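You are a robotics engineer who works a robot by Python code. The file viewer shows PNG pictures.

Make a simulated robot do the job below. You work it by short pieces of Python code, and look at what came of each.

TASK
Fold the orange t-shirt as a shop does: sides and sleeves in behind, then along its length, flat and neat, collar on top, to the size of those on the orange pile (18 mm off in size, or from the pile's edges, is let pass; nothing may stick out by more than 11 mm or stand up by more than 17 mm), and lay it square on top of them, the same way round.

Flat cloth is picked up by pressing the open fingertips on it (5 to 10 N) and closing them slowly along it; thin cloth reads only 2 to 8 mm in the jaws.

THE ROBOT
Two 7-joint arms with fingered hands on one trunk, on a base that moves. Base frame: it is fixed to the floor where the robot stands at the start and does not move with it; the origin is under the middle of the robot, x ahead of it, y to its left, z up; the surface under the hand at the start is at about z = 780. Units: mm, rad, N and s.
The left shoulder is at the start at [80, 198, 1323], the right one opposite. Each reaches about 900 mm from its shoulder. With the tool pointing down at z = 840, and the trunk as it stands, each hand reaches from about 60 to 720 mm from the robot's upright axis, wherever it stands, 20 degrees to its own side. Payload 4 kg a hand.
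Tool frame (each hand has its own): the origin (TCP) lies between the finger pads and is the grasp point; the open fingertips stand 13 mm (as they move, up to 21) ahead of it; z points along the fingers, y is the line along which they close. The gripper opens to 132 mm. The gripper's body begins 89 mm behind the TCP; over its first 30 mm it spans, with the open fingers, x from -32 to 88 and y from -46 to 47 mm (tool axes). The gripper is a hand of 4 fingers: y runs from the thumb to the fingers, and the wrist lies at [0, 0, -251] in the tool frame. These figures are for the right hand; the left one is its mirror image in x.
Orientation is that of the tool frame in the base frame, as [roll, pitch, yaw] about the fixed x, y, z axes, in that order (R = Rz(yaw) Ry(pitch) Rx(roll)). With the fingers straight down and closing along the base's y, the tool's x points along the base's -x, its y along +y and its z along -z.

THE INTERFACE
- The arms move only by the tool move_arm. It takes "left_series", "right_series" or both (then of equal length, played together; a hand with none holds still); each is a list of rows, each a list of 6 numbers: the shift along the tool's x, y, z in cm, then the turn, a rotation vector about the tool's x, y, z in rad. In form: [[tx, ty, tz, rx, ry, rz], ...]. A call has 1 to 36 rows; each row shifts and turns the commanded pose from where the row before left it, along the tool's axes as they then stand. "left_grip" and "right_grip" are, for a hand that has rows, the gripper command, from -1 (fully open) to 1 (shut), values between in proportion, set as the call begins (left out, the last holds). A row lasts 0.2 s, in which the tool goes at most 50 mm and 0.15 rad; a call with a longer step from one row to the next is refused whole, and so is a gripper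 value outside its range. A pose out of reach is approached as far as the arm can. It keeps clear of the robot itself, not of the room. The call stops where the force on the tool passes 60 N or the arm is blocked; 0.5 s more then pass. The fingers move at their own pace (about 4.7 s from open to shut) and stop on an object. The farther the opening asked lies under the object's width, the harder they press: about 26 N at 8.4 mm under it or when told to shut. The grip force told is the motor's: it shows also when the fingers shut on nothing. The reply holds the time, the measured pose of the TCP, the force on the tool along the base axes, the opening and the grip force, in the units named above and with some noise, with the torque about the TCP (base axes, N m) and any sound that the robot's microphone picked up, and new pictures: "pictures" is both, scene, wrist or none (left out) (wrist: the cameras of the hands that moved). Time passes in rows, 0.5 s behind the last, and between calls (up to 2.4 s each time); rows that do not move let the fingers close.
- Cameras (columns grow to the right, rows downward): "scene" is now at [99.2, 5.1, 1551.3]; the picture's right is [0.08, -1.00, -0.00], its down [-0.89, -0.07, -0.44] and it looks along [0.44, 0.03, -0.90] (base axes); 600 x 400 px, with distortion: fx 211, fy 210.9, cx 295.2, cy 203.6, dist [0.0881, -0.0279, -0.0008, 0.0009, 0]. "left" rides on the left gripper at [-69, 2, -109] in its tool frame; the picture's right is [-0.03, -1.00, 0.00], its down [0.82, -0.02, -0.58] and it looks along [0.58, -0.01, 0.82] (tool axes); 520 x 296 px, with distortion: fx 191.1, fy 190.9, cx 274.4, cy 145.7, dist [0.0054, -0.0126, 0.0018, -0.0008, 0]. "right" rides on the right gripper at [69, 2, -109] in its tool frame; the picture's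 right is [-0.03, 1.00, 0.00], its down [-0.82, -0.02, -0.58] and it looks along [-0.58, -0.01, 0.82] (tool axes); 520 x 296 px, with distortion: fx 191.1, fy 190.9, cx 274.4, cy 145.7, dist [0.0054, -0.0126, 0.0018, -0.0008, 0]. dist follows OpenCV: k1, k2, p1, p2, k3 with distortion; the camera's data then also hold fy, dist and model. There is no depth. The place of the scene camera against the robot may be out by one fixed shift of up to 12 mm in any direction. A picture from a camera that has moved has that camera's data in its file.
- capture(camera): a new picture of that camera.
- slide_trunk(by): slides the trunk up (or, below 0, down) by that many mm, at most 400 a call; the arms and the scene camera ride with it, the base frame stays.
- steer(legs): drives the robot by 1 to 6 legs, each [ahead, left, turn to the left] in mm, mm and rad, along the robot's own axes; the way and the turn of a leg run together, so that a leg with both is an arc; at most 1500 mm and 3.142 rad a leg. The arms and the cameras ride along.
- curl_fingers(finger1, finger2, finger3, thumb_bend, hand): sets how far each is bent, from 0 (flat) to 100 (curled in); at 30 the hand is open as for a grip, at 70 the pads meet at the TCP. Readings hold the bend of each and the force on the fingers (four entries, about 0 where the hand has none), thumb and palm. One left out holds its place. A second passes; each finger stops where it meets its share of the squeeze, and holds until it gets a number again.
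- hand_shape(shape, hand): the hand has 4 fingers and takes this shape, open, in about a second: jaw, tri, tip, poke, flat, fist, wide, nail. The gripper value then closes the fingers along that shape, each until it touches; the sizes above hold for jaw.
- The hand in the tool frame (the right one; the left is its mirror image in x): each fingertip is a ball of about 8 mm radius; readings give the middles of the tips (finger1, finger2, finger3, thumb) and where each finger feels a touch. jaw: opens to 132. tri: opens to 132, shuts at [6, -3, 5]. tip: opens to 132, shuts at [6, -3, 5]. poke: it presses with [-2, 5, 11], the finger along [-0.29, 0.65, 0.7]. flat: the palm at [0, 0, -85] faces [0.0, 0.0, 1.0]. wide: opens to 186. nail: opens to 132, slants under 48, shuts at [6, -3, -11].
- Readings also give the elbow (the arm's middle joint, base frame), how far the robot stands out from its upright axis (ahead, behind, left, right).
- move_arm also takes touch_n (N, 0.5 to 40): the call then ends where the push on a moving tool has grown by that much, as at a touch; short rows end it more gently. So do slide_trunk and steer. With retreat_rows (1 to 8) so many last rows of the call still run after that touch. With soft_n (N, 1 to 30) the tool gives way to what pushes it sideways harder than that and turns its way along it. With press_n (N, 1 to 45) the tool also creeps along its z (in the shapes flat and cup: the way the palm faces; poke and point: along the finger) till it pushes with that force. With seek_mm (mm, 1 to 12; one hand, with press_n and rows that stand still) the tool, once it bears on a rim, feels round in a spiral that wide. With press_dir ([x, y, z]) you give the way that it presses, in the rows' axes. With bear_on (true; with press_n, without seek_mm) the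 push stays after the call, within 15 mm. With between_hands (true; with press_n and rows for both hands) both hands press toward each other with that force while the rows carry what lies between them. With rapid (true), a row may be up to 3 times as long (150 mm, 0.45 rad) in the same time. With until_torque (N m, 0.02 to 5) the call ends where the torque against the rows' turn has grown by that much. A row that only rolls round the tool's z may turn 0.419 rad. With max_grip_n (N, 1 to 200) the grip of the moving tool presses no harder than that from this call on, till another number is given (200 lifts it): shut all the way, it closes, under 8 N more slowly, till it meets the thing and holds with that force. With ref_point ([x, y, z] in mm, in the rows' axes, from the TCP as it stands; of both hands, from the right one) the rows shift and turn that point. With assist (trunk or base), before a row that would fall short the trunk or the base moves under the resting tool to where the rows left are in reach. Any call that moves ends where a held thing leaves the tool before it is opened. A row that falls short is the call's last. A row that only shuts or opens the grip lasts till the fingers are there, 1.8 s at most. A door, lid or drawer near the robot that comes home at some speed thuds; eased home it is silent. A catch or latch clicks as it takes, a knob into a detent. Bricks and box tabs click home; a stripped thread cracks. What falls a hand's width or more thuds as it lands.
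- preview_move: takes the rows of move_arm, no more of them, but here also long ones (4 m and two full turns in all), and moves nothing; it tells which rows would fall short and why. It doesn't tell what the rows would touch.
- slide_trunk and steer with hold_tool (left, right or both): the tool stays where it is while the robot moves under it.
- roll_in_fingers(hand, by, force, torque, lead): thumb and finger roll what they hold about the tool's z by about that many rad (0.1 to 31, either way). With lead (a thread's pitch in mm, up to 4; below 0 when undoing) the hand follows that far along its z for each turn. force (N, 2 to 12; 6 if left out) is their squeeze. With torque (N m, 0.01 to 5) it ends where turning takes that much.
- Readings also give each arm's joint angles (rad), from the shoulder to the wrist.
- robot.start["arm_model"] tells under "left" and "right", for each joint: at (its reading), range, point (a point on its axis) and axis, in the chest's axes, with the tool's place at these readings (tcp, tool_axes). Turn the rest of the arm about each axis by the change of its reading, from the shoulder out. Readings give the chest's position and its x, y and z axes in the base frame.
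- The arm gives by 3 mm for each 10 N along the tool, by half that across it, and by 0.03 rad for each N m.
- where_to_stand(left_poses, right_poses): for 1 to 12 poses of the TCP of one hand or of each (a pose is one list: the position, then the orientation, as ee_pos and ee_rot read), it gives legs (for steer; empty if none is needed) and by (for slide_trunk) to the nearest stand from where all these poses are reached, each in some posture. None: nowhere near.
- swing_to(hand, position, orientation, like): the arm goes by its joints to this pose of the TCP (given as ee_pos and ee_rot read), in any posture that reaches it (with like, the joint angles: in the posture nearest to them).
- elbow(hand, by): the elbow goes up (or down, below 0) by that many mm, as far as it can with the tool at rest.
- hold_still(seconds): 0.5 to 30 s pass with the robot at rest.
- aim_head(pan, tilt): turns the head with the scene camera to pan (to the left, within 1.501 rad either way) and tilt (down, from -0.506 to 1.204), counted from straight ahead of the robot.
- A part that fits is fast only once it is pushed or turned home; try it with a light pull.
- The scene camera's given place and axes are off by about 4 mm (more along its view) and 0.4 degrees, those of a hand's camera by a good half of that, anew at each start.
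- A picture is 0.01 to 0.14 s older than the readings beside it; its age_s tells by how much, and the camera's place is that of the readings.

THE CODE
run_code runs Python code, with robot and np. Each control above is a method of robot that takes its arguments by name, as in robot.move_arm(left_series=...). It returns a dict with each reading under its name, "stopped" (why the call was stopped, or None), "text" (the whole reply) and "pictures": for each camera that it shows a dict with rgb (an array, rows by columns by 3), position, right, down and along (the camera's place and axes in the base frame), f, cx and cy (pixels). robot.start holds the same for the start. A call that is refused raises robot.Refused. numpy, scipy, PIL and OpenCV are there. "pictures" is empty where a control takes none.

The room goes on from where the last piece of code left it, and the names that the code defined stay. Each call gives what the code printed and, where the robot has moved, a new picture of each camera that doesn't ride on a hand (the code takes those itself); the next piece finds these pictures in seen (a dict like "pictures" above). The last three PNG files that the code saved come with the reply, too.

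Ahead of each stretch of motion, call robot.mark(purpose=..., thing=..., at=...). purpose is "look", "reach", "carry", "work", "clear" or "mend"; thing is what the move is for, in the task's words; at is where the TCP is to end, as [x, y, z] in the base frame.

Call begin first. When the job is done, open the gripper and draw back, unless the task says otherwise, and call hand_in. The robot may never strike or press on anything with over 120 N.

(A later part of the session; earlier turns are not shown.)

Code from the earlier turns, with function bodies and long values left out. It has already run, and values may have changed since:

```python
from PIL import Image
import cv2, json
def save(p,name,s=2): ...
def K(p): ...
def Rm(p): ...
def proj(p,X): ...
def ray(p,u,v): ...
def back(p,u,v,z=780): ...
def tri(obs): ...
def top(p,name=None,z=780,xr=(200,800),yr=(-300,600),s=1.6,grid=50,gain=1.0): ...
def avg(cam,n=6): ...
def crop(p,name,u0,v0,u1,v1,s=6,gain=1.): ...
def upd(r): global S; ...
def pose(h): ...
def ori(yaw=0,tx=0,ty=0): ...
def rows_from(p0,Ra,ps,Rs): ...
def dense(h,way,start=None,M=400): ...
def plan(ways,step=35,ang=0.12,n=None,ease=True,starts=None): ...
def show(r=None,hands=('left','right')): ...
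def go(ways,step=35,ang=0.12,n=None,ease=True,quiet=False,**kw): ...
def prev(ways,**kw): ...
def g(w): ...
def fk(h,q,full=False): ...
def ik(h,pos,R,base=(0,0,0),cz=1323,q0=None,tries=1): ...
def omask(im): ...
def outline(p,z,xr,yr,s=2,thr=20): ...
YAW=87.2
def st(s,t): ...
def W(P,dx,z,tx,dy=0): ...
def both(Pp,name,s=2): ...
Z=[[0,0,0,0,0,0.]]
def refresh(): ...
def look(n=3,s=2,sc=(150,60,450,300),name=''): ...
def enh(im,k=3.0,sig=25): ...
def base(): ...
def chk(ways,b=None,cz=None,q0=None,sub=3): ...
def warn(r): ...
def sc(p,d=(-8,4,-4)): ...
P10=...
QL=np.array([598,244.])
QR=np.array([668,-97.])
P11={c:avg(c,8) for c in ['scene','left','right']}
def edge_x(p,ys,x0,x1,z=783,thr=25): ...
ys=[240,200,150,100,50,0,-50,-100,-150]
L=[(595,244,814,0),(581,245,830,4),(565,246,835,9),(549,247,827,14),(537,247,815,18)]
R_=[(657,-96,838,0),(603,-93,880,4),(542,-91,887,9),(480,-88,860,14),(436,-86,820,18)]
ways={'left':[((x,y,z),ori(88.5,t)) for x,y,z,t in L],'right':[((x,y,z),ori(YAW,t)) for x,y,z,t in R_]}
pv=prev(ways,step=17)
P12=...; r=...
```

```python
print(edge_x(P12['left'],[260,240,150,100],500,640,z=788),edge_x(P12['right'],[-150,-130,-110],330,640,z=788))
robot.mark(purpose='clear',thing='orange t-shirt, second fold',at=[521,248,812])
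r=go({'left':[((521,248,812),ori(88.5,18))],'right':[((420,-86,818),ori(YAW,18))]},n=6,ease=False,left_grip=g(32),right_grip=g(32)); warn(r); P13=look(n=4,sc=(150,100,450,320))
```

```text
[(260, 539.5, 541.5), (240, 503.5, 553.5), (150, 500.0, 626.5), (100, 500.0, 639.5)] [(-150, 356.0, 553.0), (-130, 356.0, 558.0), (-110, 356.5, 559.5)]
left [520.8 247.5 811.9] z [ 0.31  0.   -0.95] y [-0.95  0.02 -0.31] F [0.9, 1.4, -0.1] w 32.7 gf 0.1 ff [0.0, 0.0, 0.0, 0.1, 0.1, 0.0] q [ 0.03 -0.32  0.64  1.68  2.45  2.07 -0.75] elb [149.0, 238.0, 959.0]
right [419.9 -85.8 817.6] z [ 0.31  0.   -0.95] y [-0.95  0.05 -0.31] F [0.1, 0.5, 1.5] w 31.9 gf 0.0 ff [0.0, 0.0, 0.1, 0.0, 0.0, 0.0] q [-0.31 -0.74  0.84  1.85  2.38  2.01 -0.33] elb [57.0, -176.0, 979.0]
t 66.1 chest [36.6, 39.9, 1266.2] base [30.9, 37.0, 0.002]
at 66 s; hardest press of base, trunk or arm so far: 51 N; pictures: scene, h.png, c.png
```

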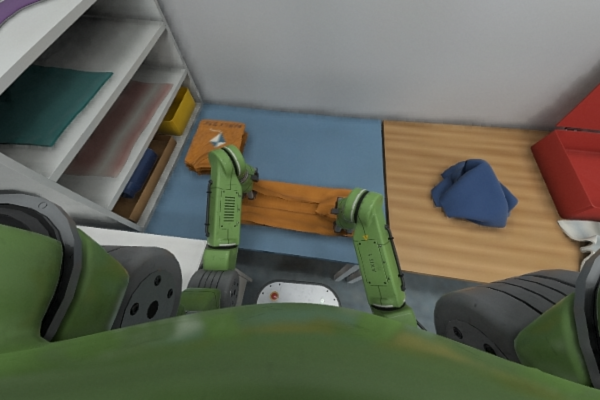

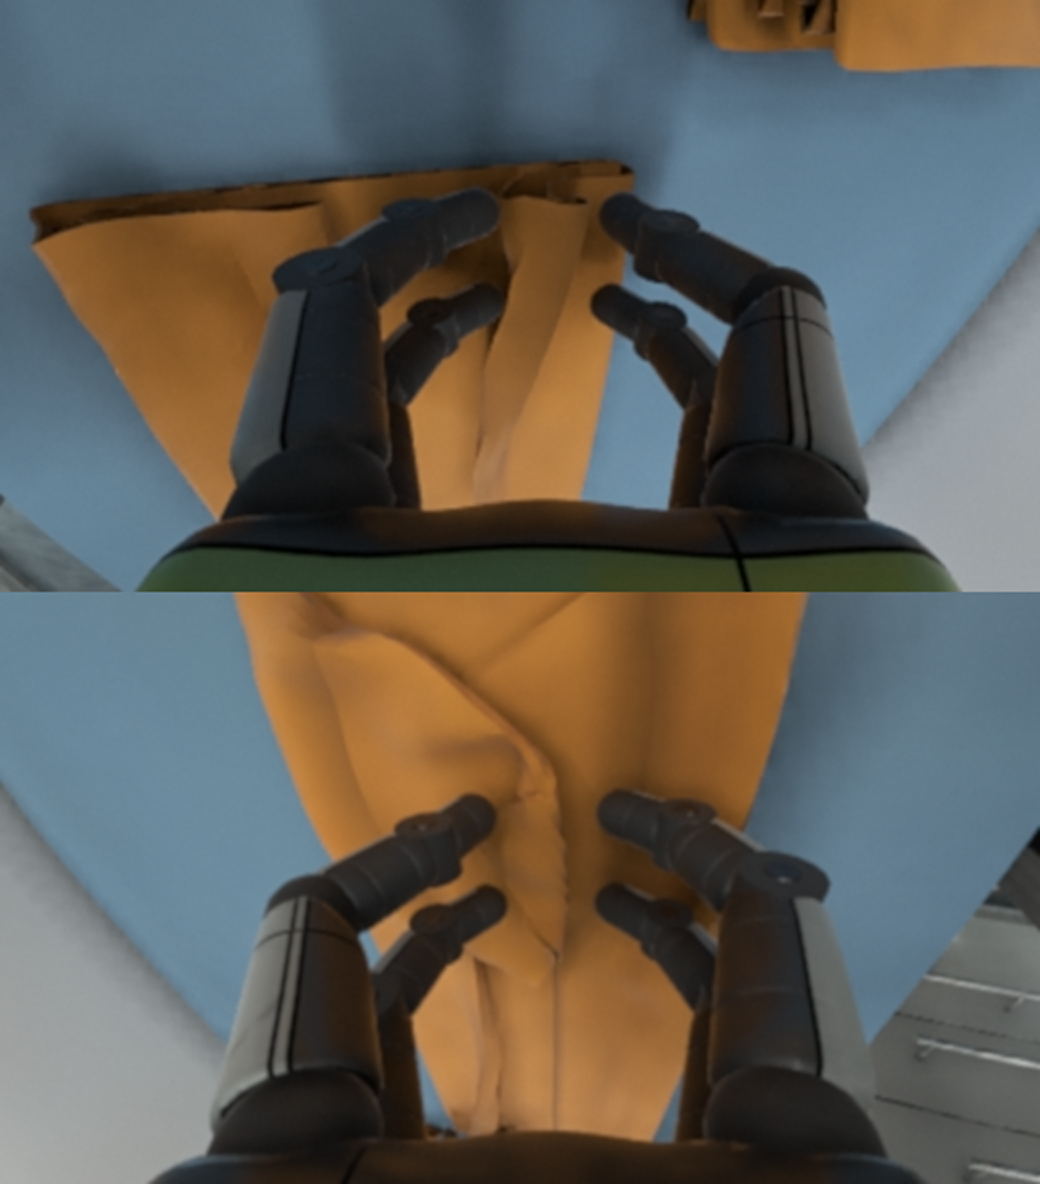

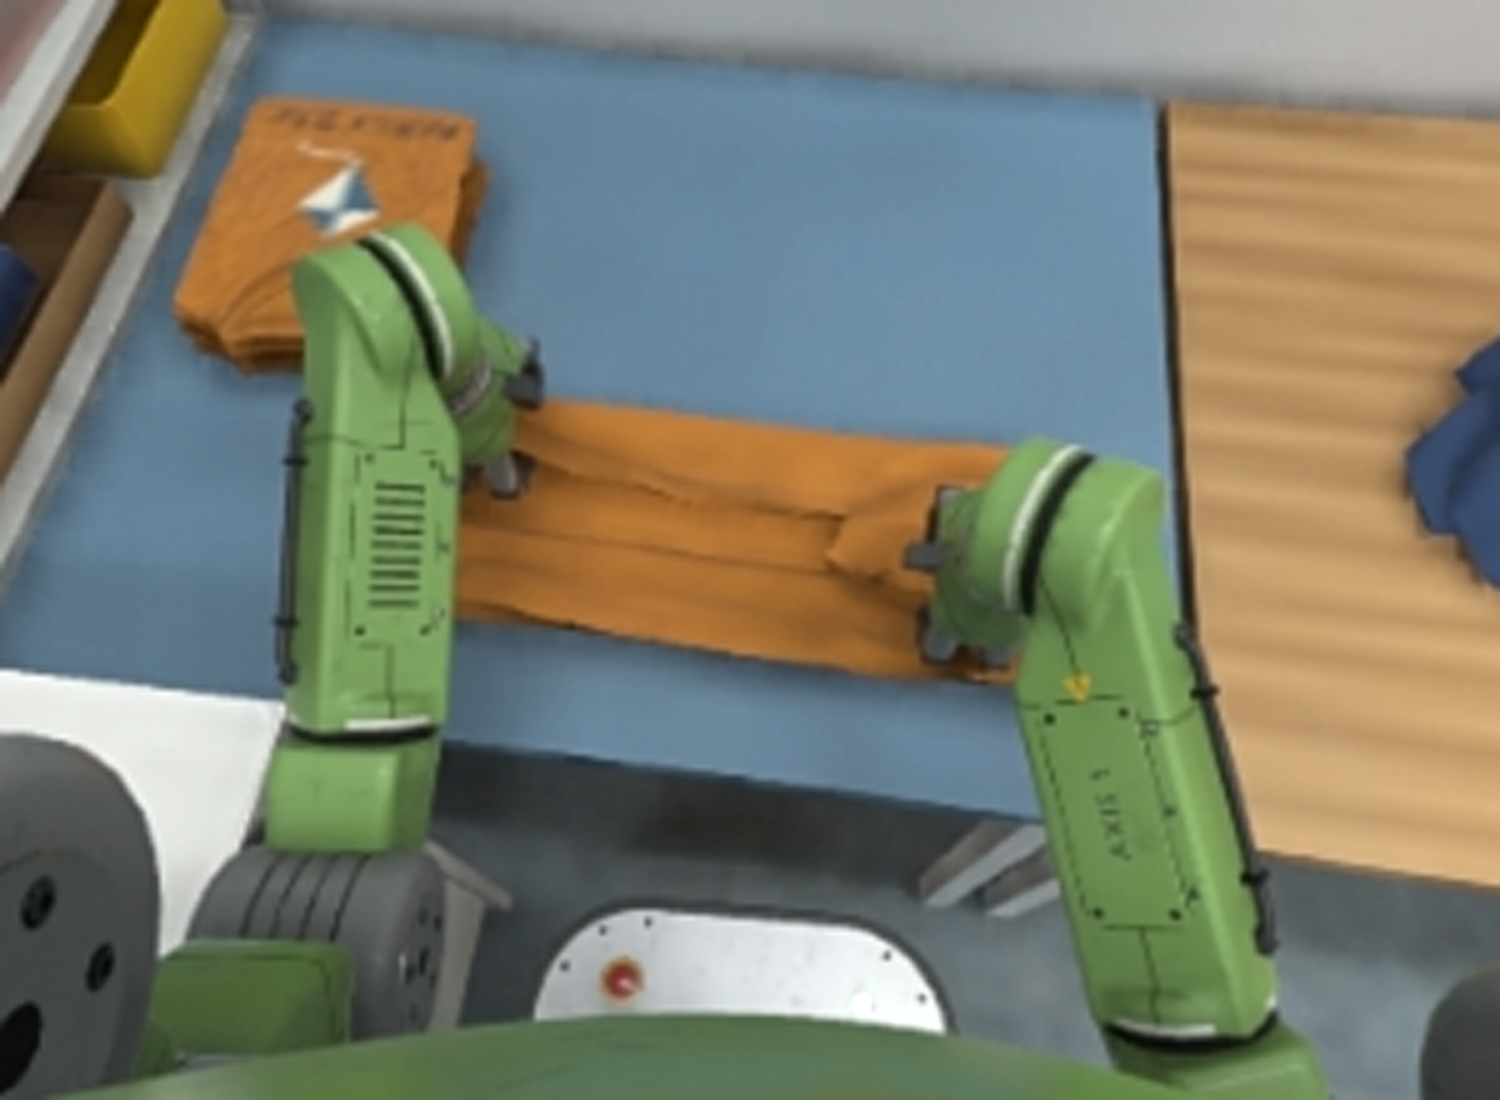

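```python
P13={c:avg(c,10) for c in ['scene','left','right']}
a=top(P13['left'],z=792,xr=(350,600),yr=(100,300),s=4,grid=25,gain=1.4);b=top(P13['right'],z=792,xr=(350,600),yr=(-180,20),s=4,grid=25,gain=1.3)
Image.fromarray(enh(np.hstack([a,b]),2)).save('t.png')
crop(P13['left'],'a.png',200,60,340,190,8,1.6)
```

```text
at 66 s; hardest press of base, trunk or arm so far: 51 N; pictures: t.png, a.png
```

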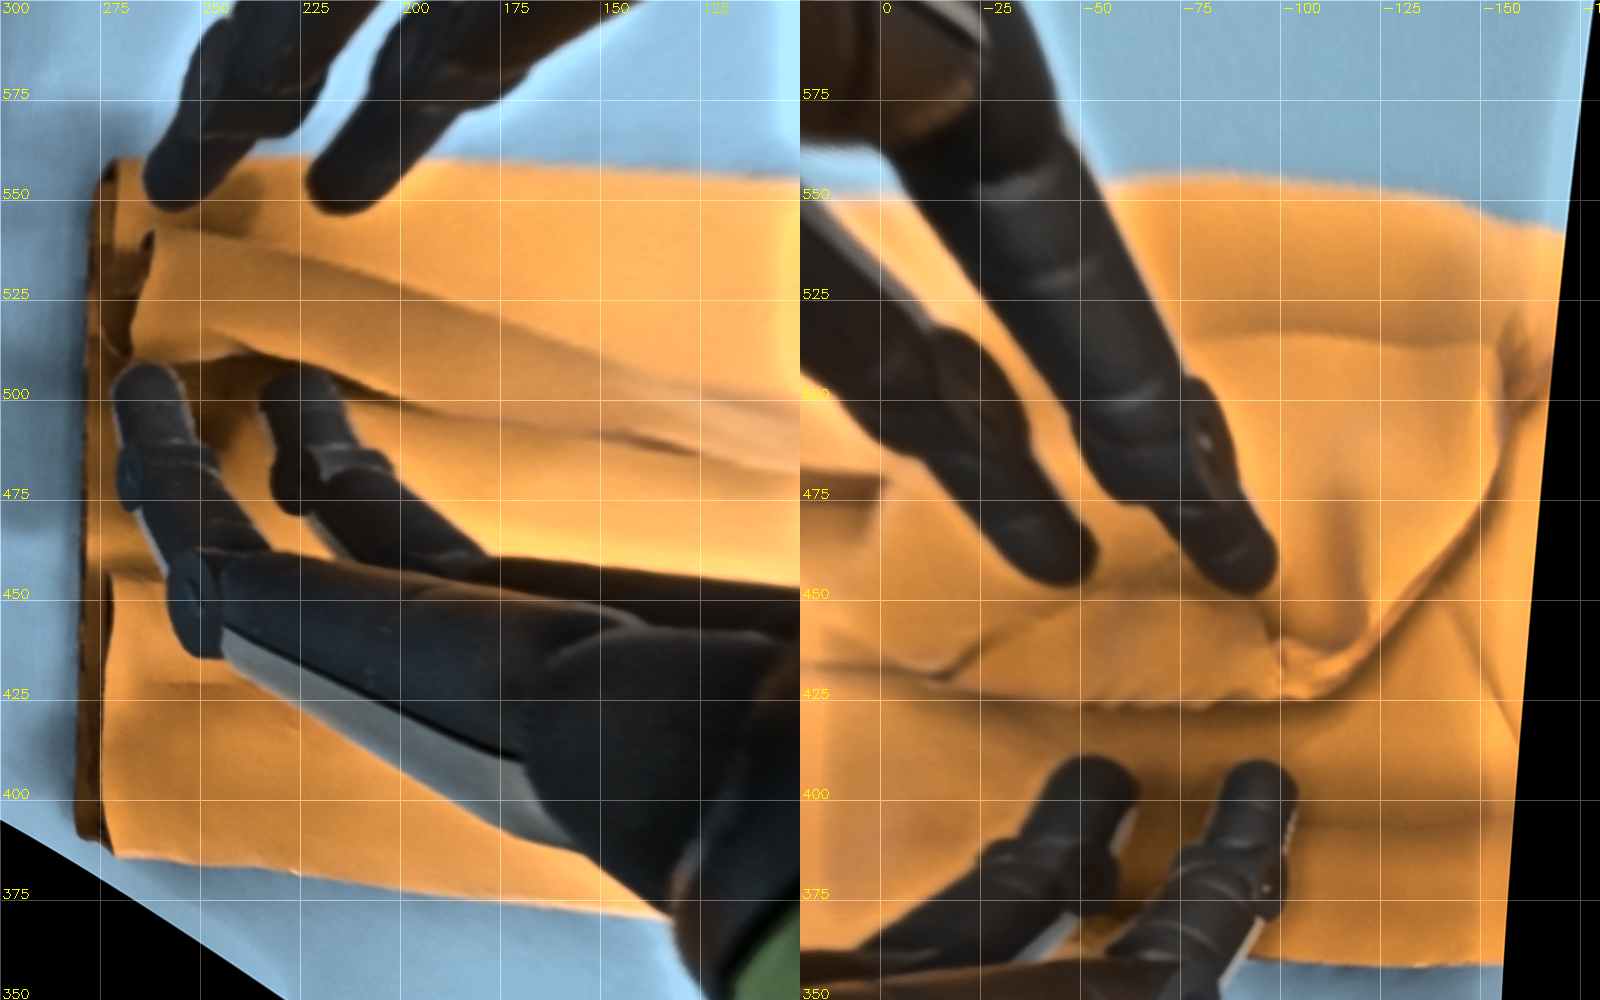

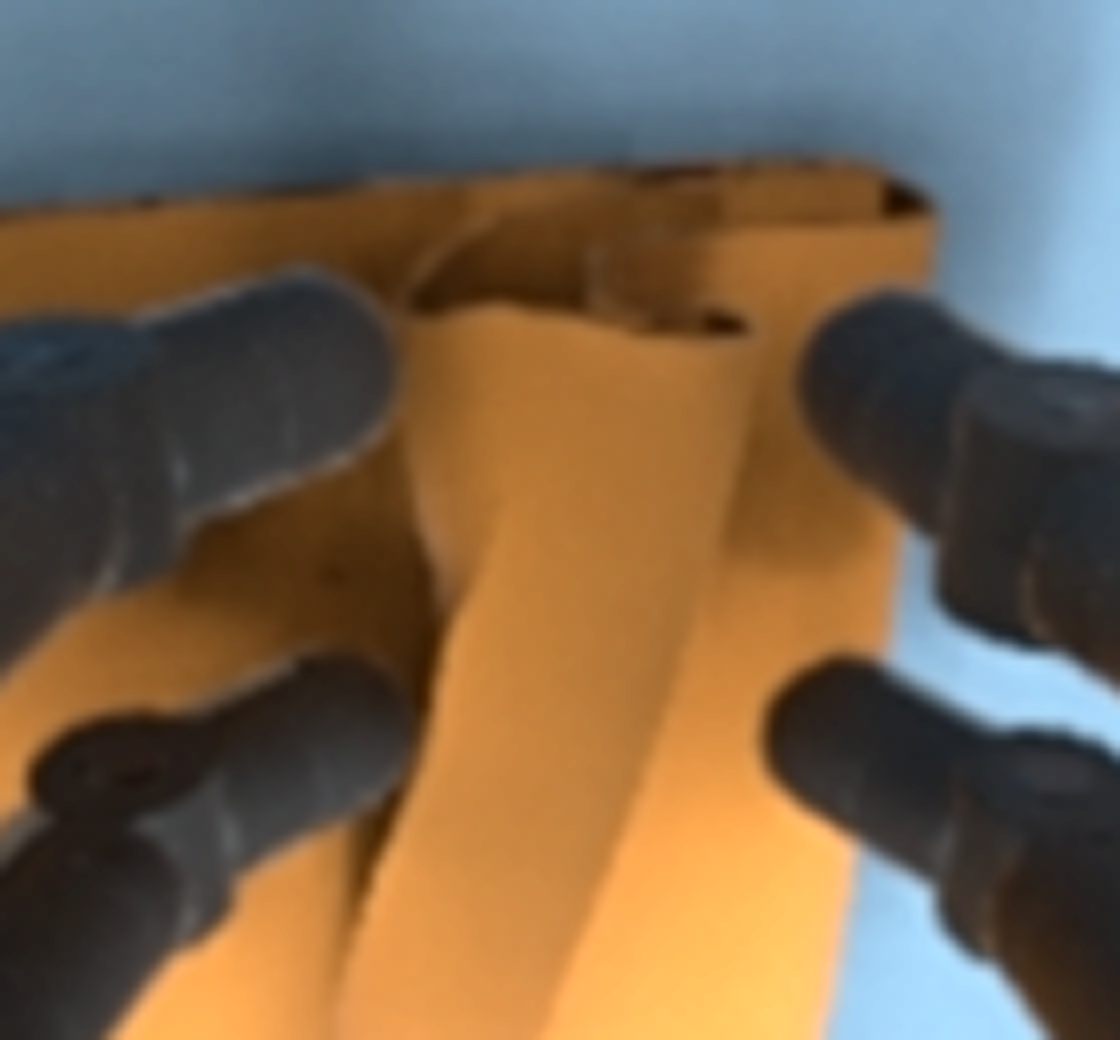

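```python
def byball(x,y,z,yaw,t,off=(0,-24,5)):
    R=ori(yaw,t); return (np.array([x,y,z])-R.apply(off),R)
robot.mark(purpose='work',thing='stroke the curled hem corner and sleeve tip of the orange t-shirt flat',at=[450,249,808])
L=[(549,246,806,4),(542,246,802,-6),(508,247,800,-10),(474,248,798,-10)]
R_=[(463,-80,810,2),(458,-79,800,-10),(426,-78,799,-15),(394,-77,800,-15)]
ways={'left':[byball(x,y,z,88.5,t) for x,y,z,t in L],'right':[byball(x,y,z,YAW,t) for x,y,z,t in R_]}
pv=prev(ways,step=9,ang=0.09)
if 'every row is in reach' in pv['text']:
    r=go(ways,step=9,ang=0.09); warn(r); P14=look(n=4,sc=(150,100,450,320))
```

```text
18 rows
every row is in reach
left fingertips at the last pose, as now bent (base frame): [[427.0, 268.0, 806.0], [426.0, 232.0, 806.0], [473.0, 230.0, 798.0], [474.0, 266.0, 798.0]]
right fingertips at the last pose, as now bent (base frame): [[347.0, -93.0, 813.0], [348.0, -57.0, 812.0], [395.0, -59.0, 800.0], [393.0, -95.0, 801.0]]
left [451.  249.2 806.7] z [-0.17  0.   -0.98] y [-0.98  0.03  0.17] F [0.5, 0.1, 0.2] w 32.7 gf 0.0 ff [0.0, 0.0, 0.0, 0.0, 0.1, 0.0] q [ 0.03 -0.35  1.02  1.19  1.92  2.77 -1.28] elb [191.0, 239.0, 1002.0]
right [372.2 -76.3 811. ] z [-0.25 -0.   -0.97] y [-0.97  0.05  0.25] F [0.6, 2.3, -0.1] w 31.5 gf 0.0 ff [0.0, 0.1, 0.0, 0.0, 0.0, 0.1] q [-0.25 -0.69  1.35  1.12  2.04  2.73 -0.85] elb [138.0, -152.0, 1029.0]
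t 70.1 chest [37.1, 40.0, 1268.8] base [30.9, 37.0, 0.002]
at 70 s; hardest press of base, trunk or arm so far: 51 N; pictures: scene, h.png, c.png
```

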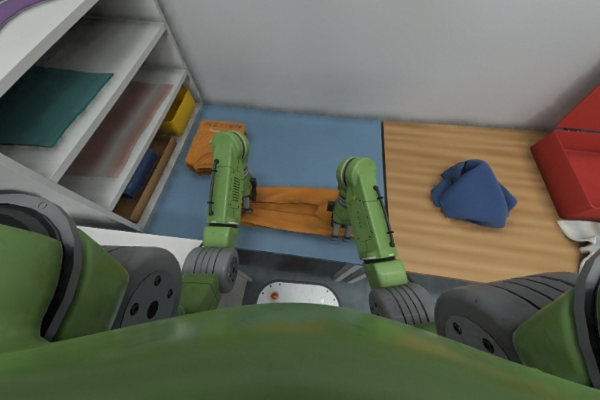

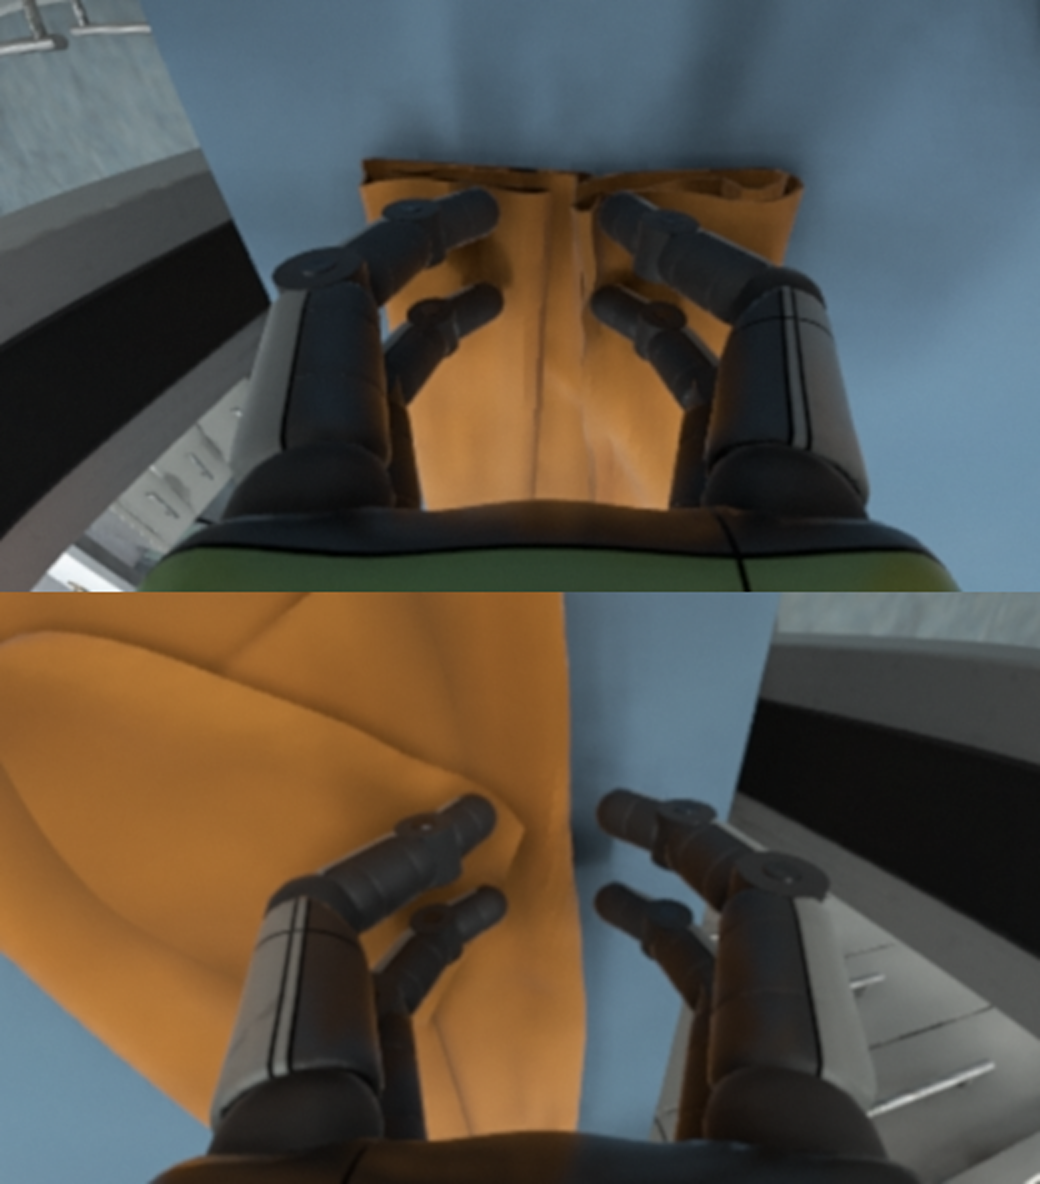

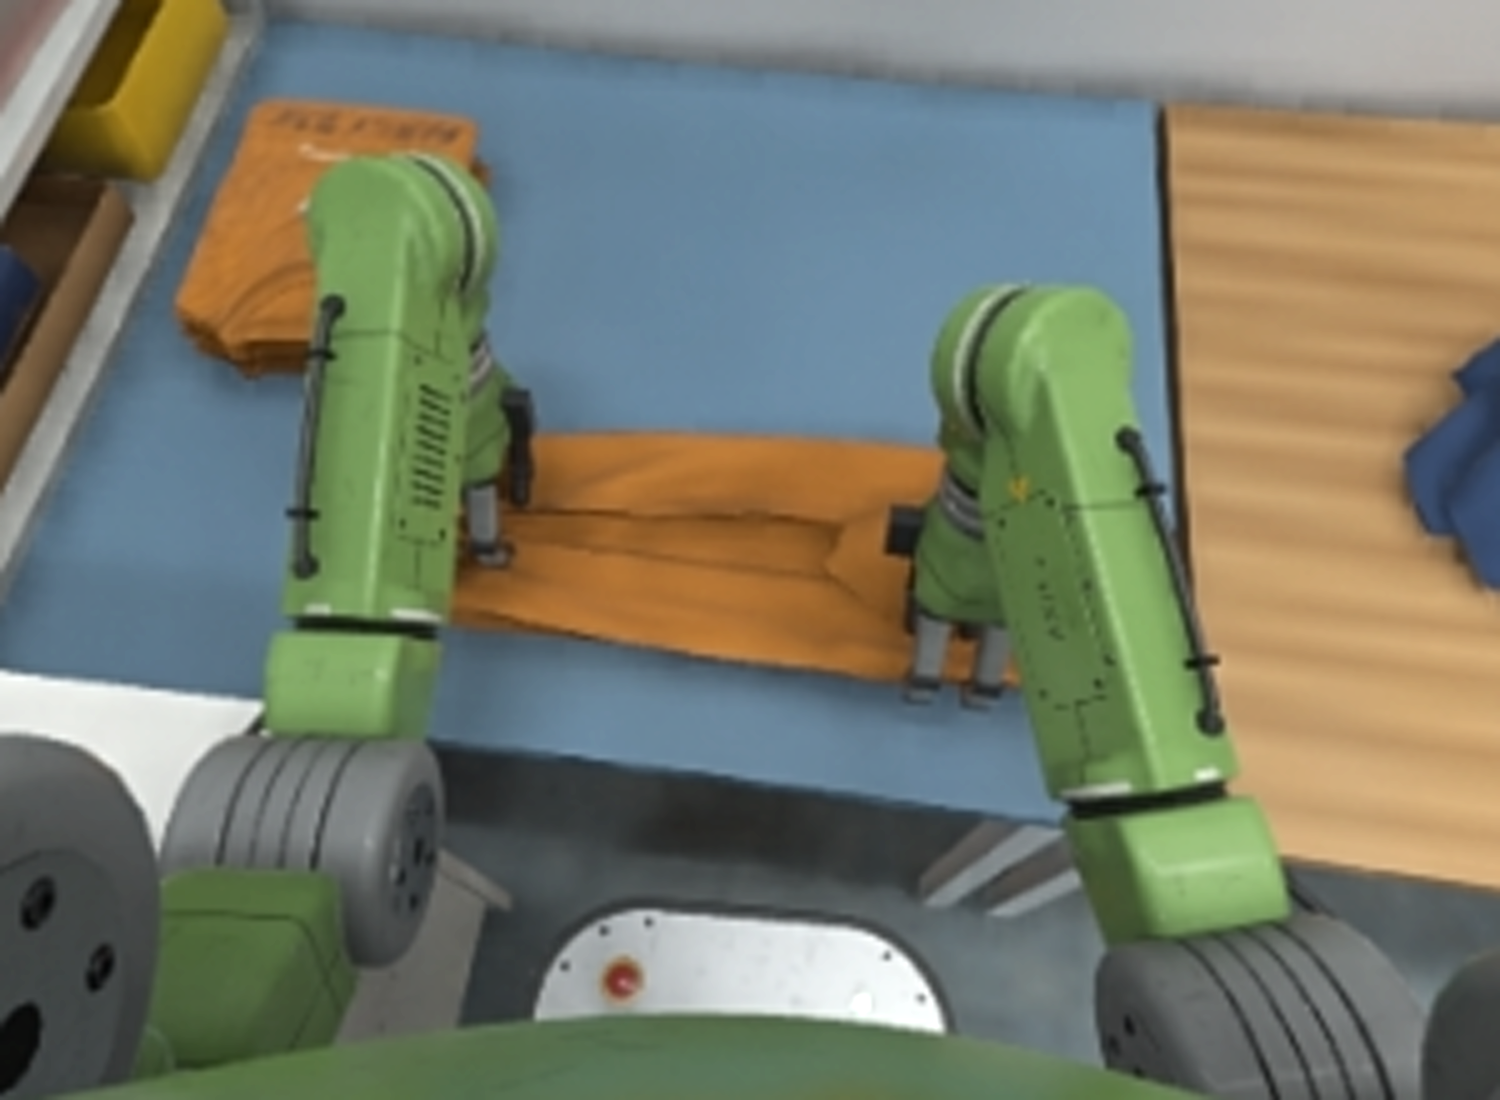

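```python
P14={c:avg(c,10) for c in ['scene','left','right']}
print(edge_x(sc(P14['scene']),ys,320,740))
a=top(P14['left'],z=790,xr=(340,590),yr=(100,300),s=4,grid=25,gain=1.4);b=top(P14['right'],z=790,xr=(340,590),yr=(-200,0),s=4,grid=25,gain=1.3)
Image.fromarray(enh(np.hstack([a,b]),2)).save('t.png')
crop(P14['left'],'a.png',170,60,420,160,6,1.7)
```

```text
[(240, 378.5, 481.5), (200, 378.0, 543.0), (150, 375.0, 548.5), (100, 370.0, 550.5), (50, 366.0, 552.5), (0, 364.0, 553.0), (-50, 361.5, 552.0), (-100, 364.0, 398.0), (-150, 507.5, 534.5)]
at 70 s; hardest press of base, trunk or arm so far: 51 N; pictures: t.png, a.png
```

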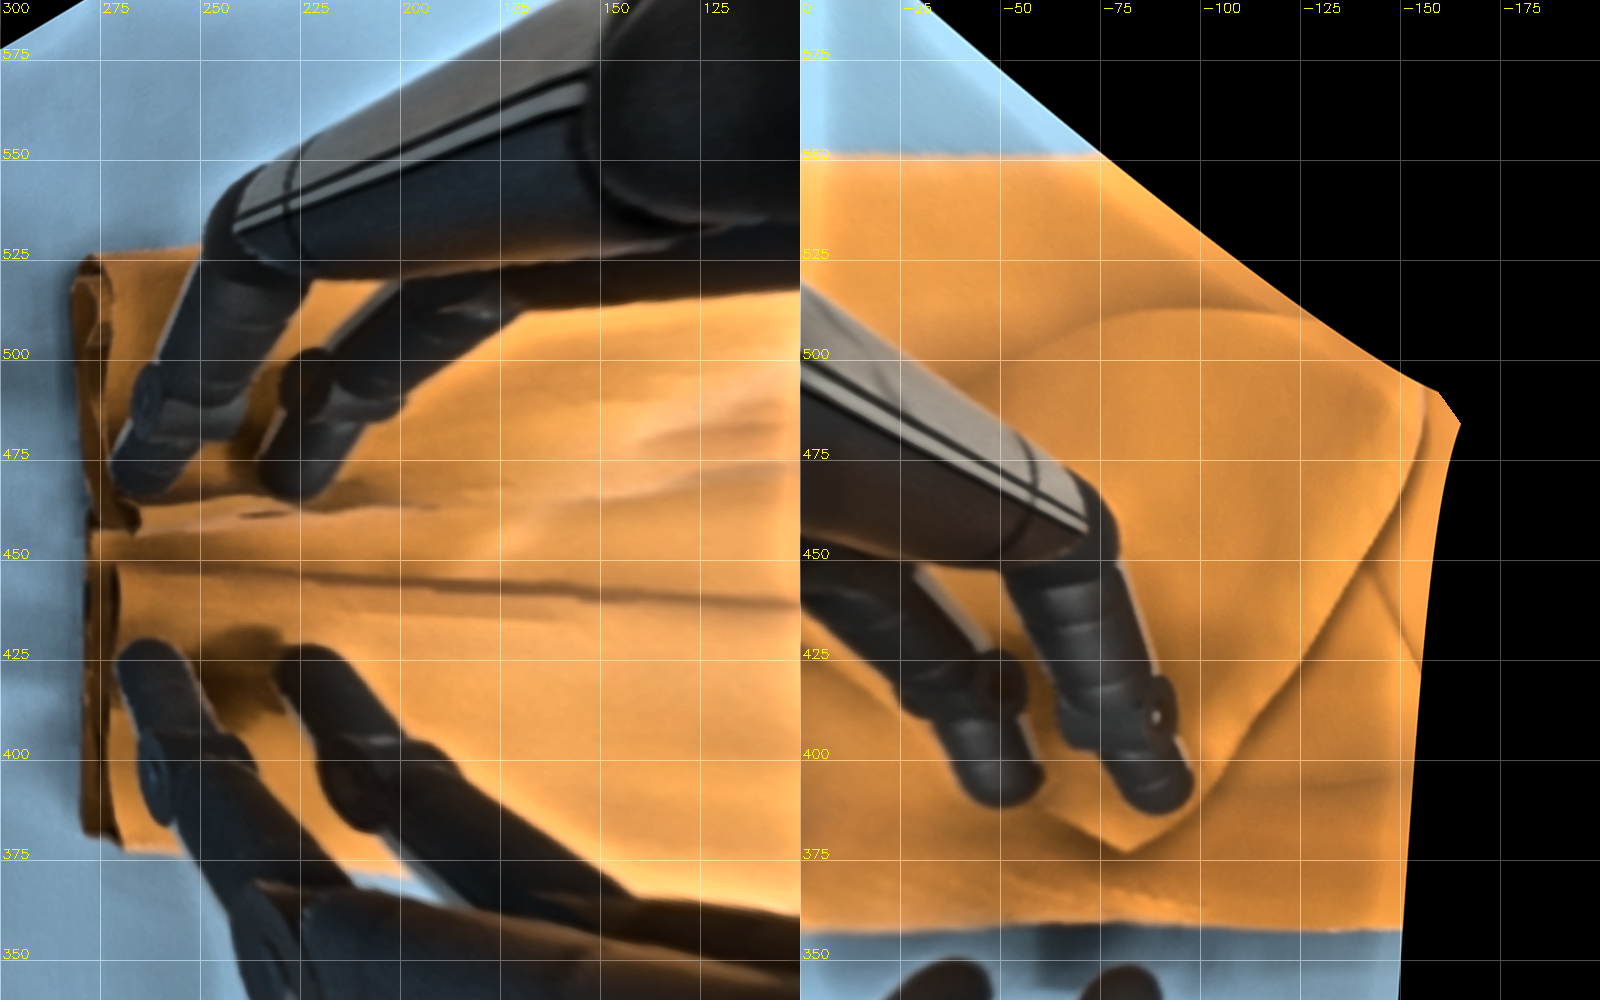

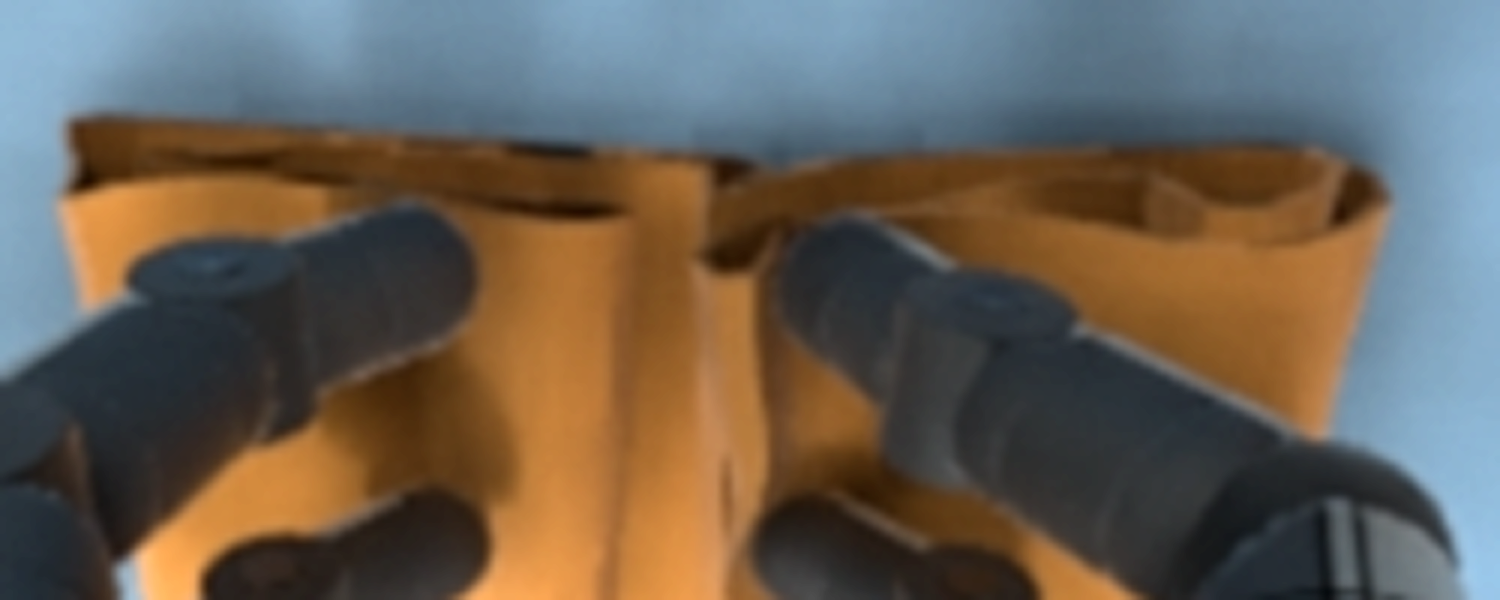

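```python
p=avg('left',24)
crop(p,'a.png',260,72,410,142,11,2.0)
crop(p,'b.png',230,120,360,260,8,1.3)
```

```text
at 70 s; hardest press of base, trunk or arm so far: 51 N; pictures: a.png, b.png
```

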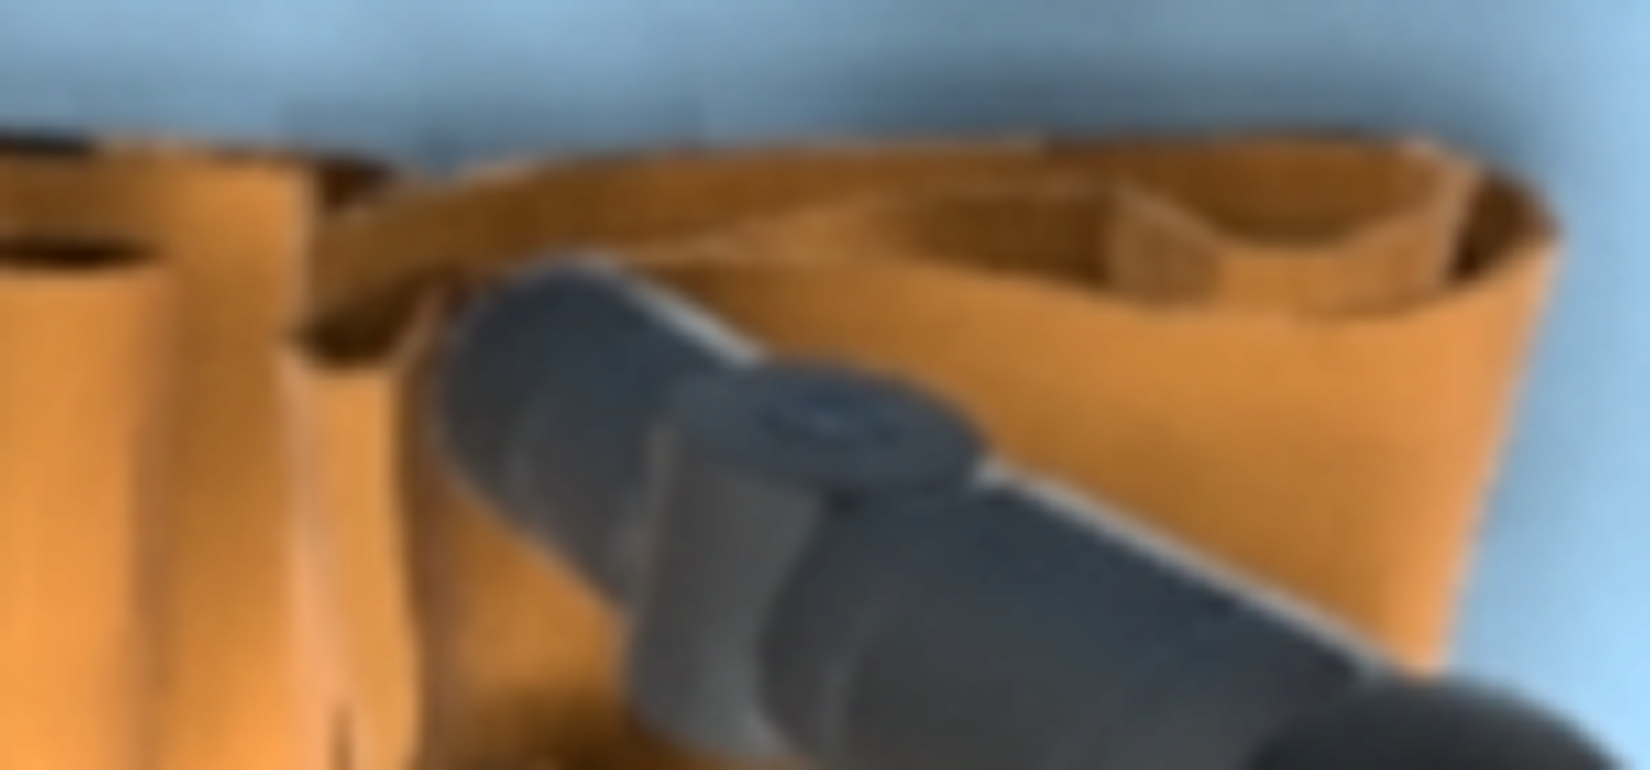

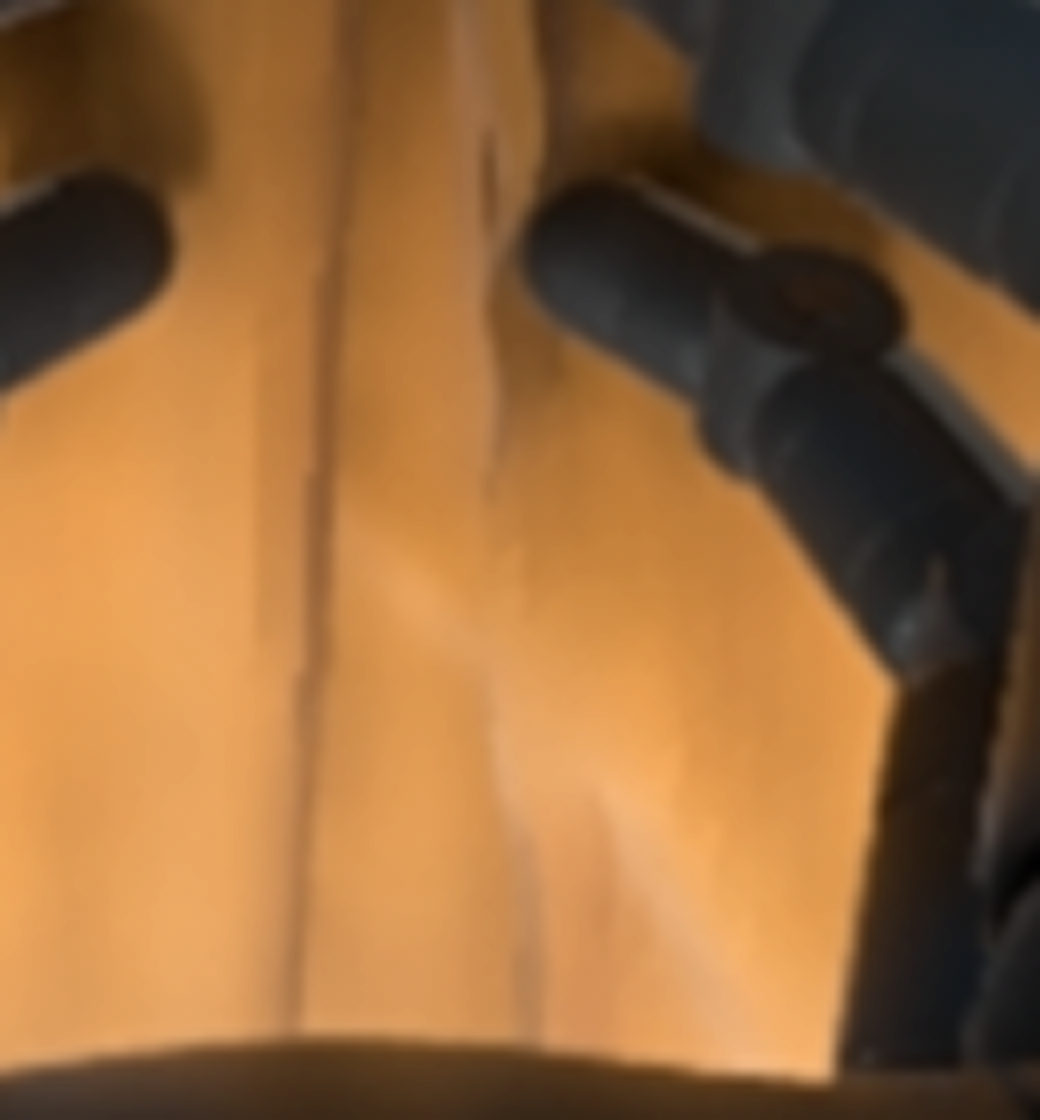

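```python
robot.mark(purpose='mend',thing='draw the pleat out of the hem of the orange t-shirt',at=[505,247,803])
r=go({'left':[byball(484,248,799,88.5,-10),byball(492,247,796,88.5,-10)],'right':[((374,-76,835),ori(YAW,-12)),((390,-65,865),ori(YAW,-6))]},step=14); warn(r)
r=upd(robot.move_arm(left_series=Z*4,press_n=3.5)); show(r,('left',))
p,R=pose('left')
r=go({'left':[(p+[20,-0.5,0],R)]},n=6,press_n=3.5); warn(r)
p=avg('left',8); crop(p,'a.png',130,60,430,200,5,1.7)
Image.fromarray(enh(top(p,z=790,xr=(340,590),yr=(100,300),s=4,grid=25,gain=1.4),2)).save('t.png')
```

```text
left [469.9 248.  804.7] z [-0.18 -0.01 -0.98] y [-0.98  0.02  0.18] F [0.8, 0.2, 0.5] w 32.7 gf 0.0 ff [0.1, 0.0, 0.1, 0.1, 0.0, 0.0] q [ 0.03 -0.29  1.03  1.08  2.03  2.66 -1.17] elb [208.0, 240.0, 1012.0]
right [390.4 -65.1 865.5] z [-0.11 -0.   -0.99] y [-0.99  0.05  0.11] F [-0.4, 0.1, -0.3] w 31.5 gf 0.1 ff [0.0, 0.1, 0.1, 0.1, 0.1, 0.0] q [-0.3  -0.72  1.36  1.32  1.87  2.88 -0.95] elb [133.0, -152.0, 1033.0]
t 71.8 chest [37.3, 40.1, 1272.3] base [30.9, 37.0, 0.002]
left [468.8 248.1 802.4] z [-0.17 -0.01 -0.98] y [-0.98  0.02  0.17] F [0.8, 0.3, 2.2] w 32.7 gf 0.1 ff [0.1, 0.1, 0.0, 0.0, 0.1, 0.0] q [ 0.03 -0.29  1.02  1.09  2.04  2.65 -1.16] elb [207.0, 240.0, 1011.0]
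t 72.8 chest [36.9, 39.8, 1272.4] base [30.9, 37.0, 0.002]
left [488.1 247.  801.6] z [-0.17 -0.01 -0.99] y [-0.98  0.02  0.17] F [-1.4, 0.5, 5.4] w 31.5 gf 0.1 ff [0.0, 0.0, 0.0, 0.0, 0.1, 0.1] q [ 0.03 -0.2   0.96  1.04  2.06  2.62 -1.13] elb [226.0, 240.0, 1012.0]
t 74.5 chest [36.3, 39.6, 1272.4] base [30.9, 37.0, 0.002]
at 75 s; hardest press of base, trunk or arm so far: 51 N; pictures: scene, a.png, t.png
```

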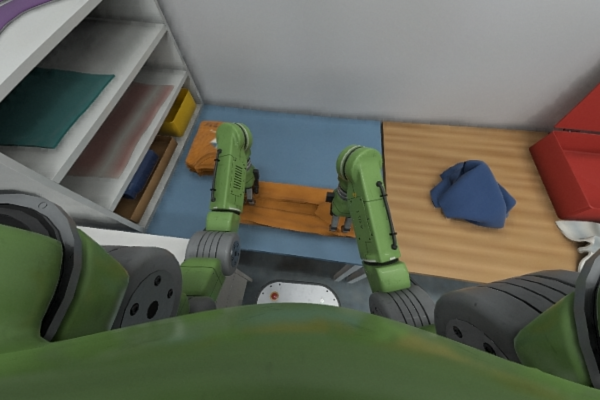

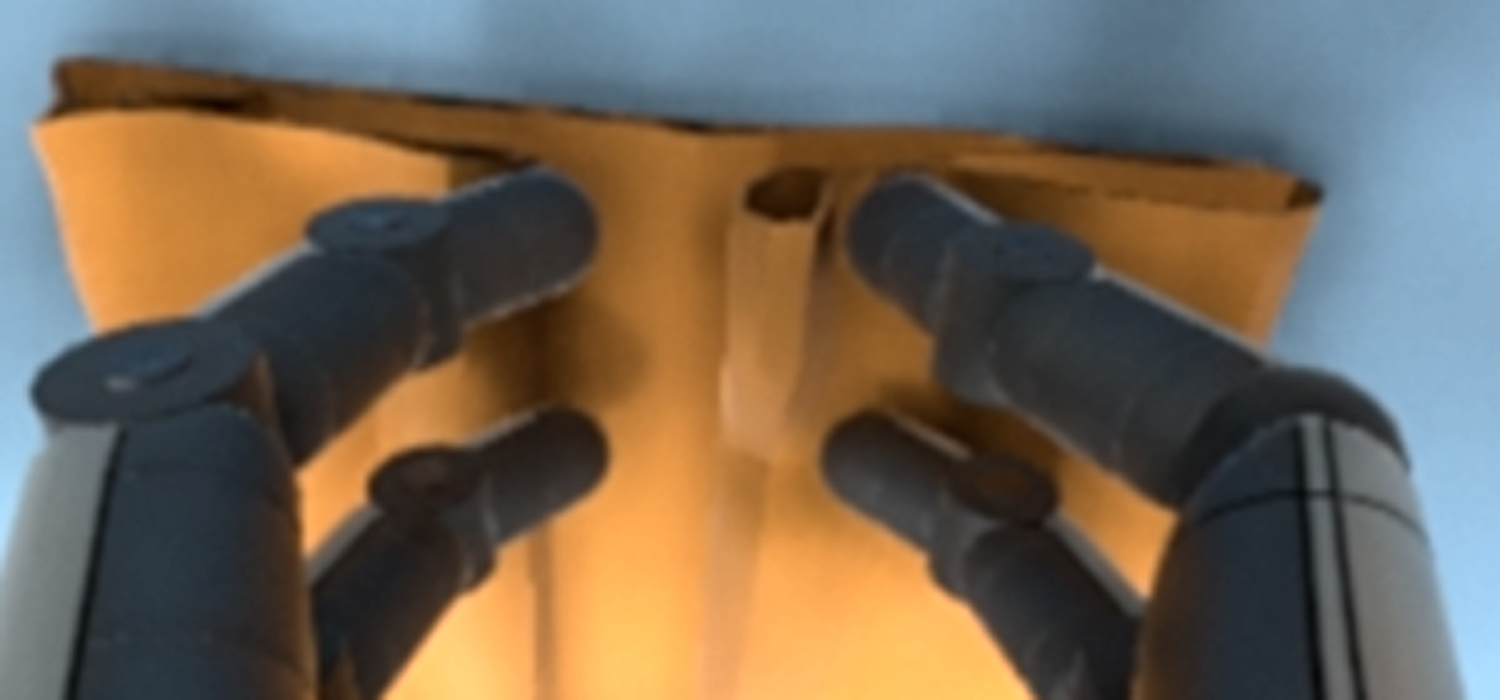

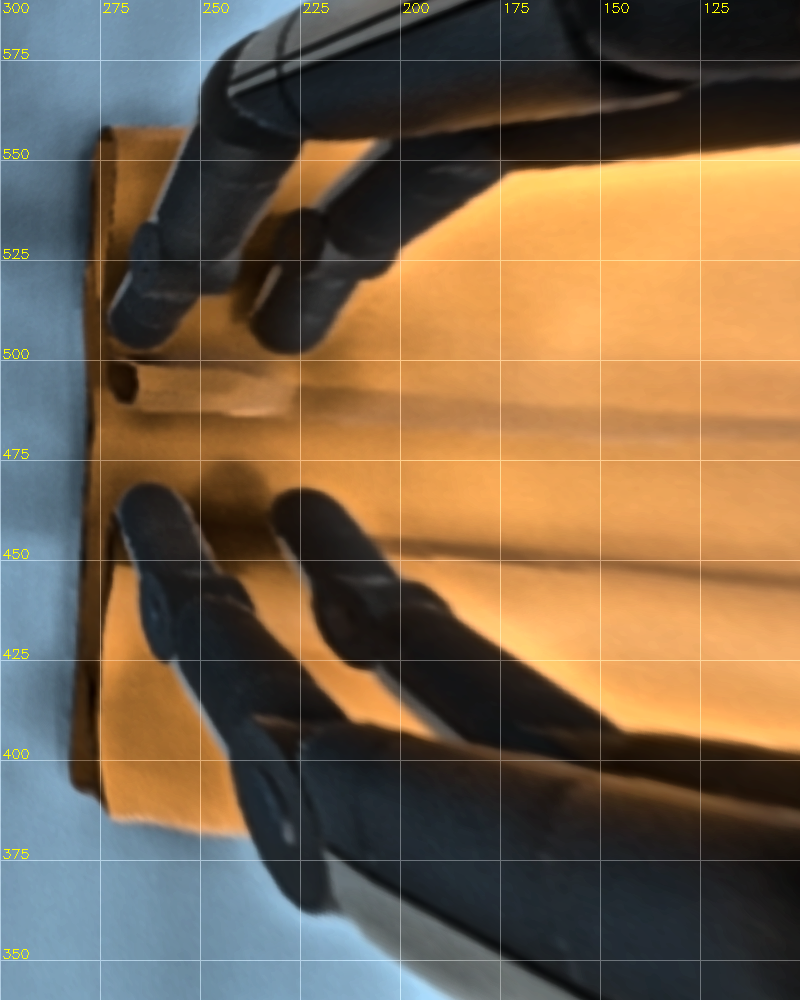

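```python
p,R=pose('left')
r=go({'left':[(p+[6,-0.3,0],R)]},n=3,press_n=3.5)
robot.mark(purpose='clear',thing='orange t-shirt, hem',at=[480,255,850])
r=go({'left':[(p+[6,0,18],R),((485,256,852),ori(88.5,-4))]},step=14); warn(r)
P15={c:avg(c,8) for c in ['scene','left','right']}
print(edge_x(sc(P15['scene']),ys,320,740))
both(P15,'h.png')
a=top(P15['left'],z=788,xr=(330,600),yr=(20,310),s=2.7,grid=25,gain=1.3);b=top(P15['right'],z=788,xr=(330,600),yr=(-170,120),s=2.7,grid=25,gain=1.2)
Image.fromarray(enh(np.hstack([a,b]),2)).save('t.png')
Image.fromarray(enh(top(sc(P15['scene']),z=788,xr=(300,650),yr=(-280,330),s=2.4,gain=1.2))).save('ts.png')
```

```text
left [494.4 246.5 801.9] z [-0.17 -0.01 -0.99] y [-0.98  0.02  0.17] F [0.2, -0.1, 5.0] w 32.7 gf 0.1 ff [0.0, 0.0, 0.1, 0.0, 0.0, 0.0] q [ 0.03 -0.17  0.95  1.02  2.06  2.62 -1.13] elb [232.0, 240.0, 1013.0]
t 75.5 chest [36.6, 39.8, 1272.4] base [30.9, 37.0, 0.002]
left [485.5 256.  850.4] z [-0.07 -0.   -1.  ] y [-1.    0.03  0.07] F [0.5, 0.9, 0.1] w 31.9 gf 0.1 ff [0.1, 0.0, 0.0, 0.1, 0.1, 0.1] q [ 0.05 -0.37  1.2   1.08  2.06  2.62 -1.16] elb [203.0, 241.0, 1033.0]
t 77.2 chest [37.0, 40.0, 1276.2] base [30.9, 37.0, 0.002]
[(240, 394.0, 576.5), (200, 384.5, 576.0), (150, 377.0, 573.0), (100, 372.5, 569.0), (50, 368.0, 564.0), (0, 366.0, 559.0), (-50, 363.5, 555.0), (-100, 364.5, 443.5), (-150, 521.5, 543.5)]
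at 77 s; hardest press of base, trunk or arm so far: 51 N; pictures: scene, h.png, t.png, ts.png
```

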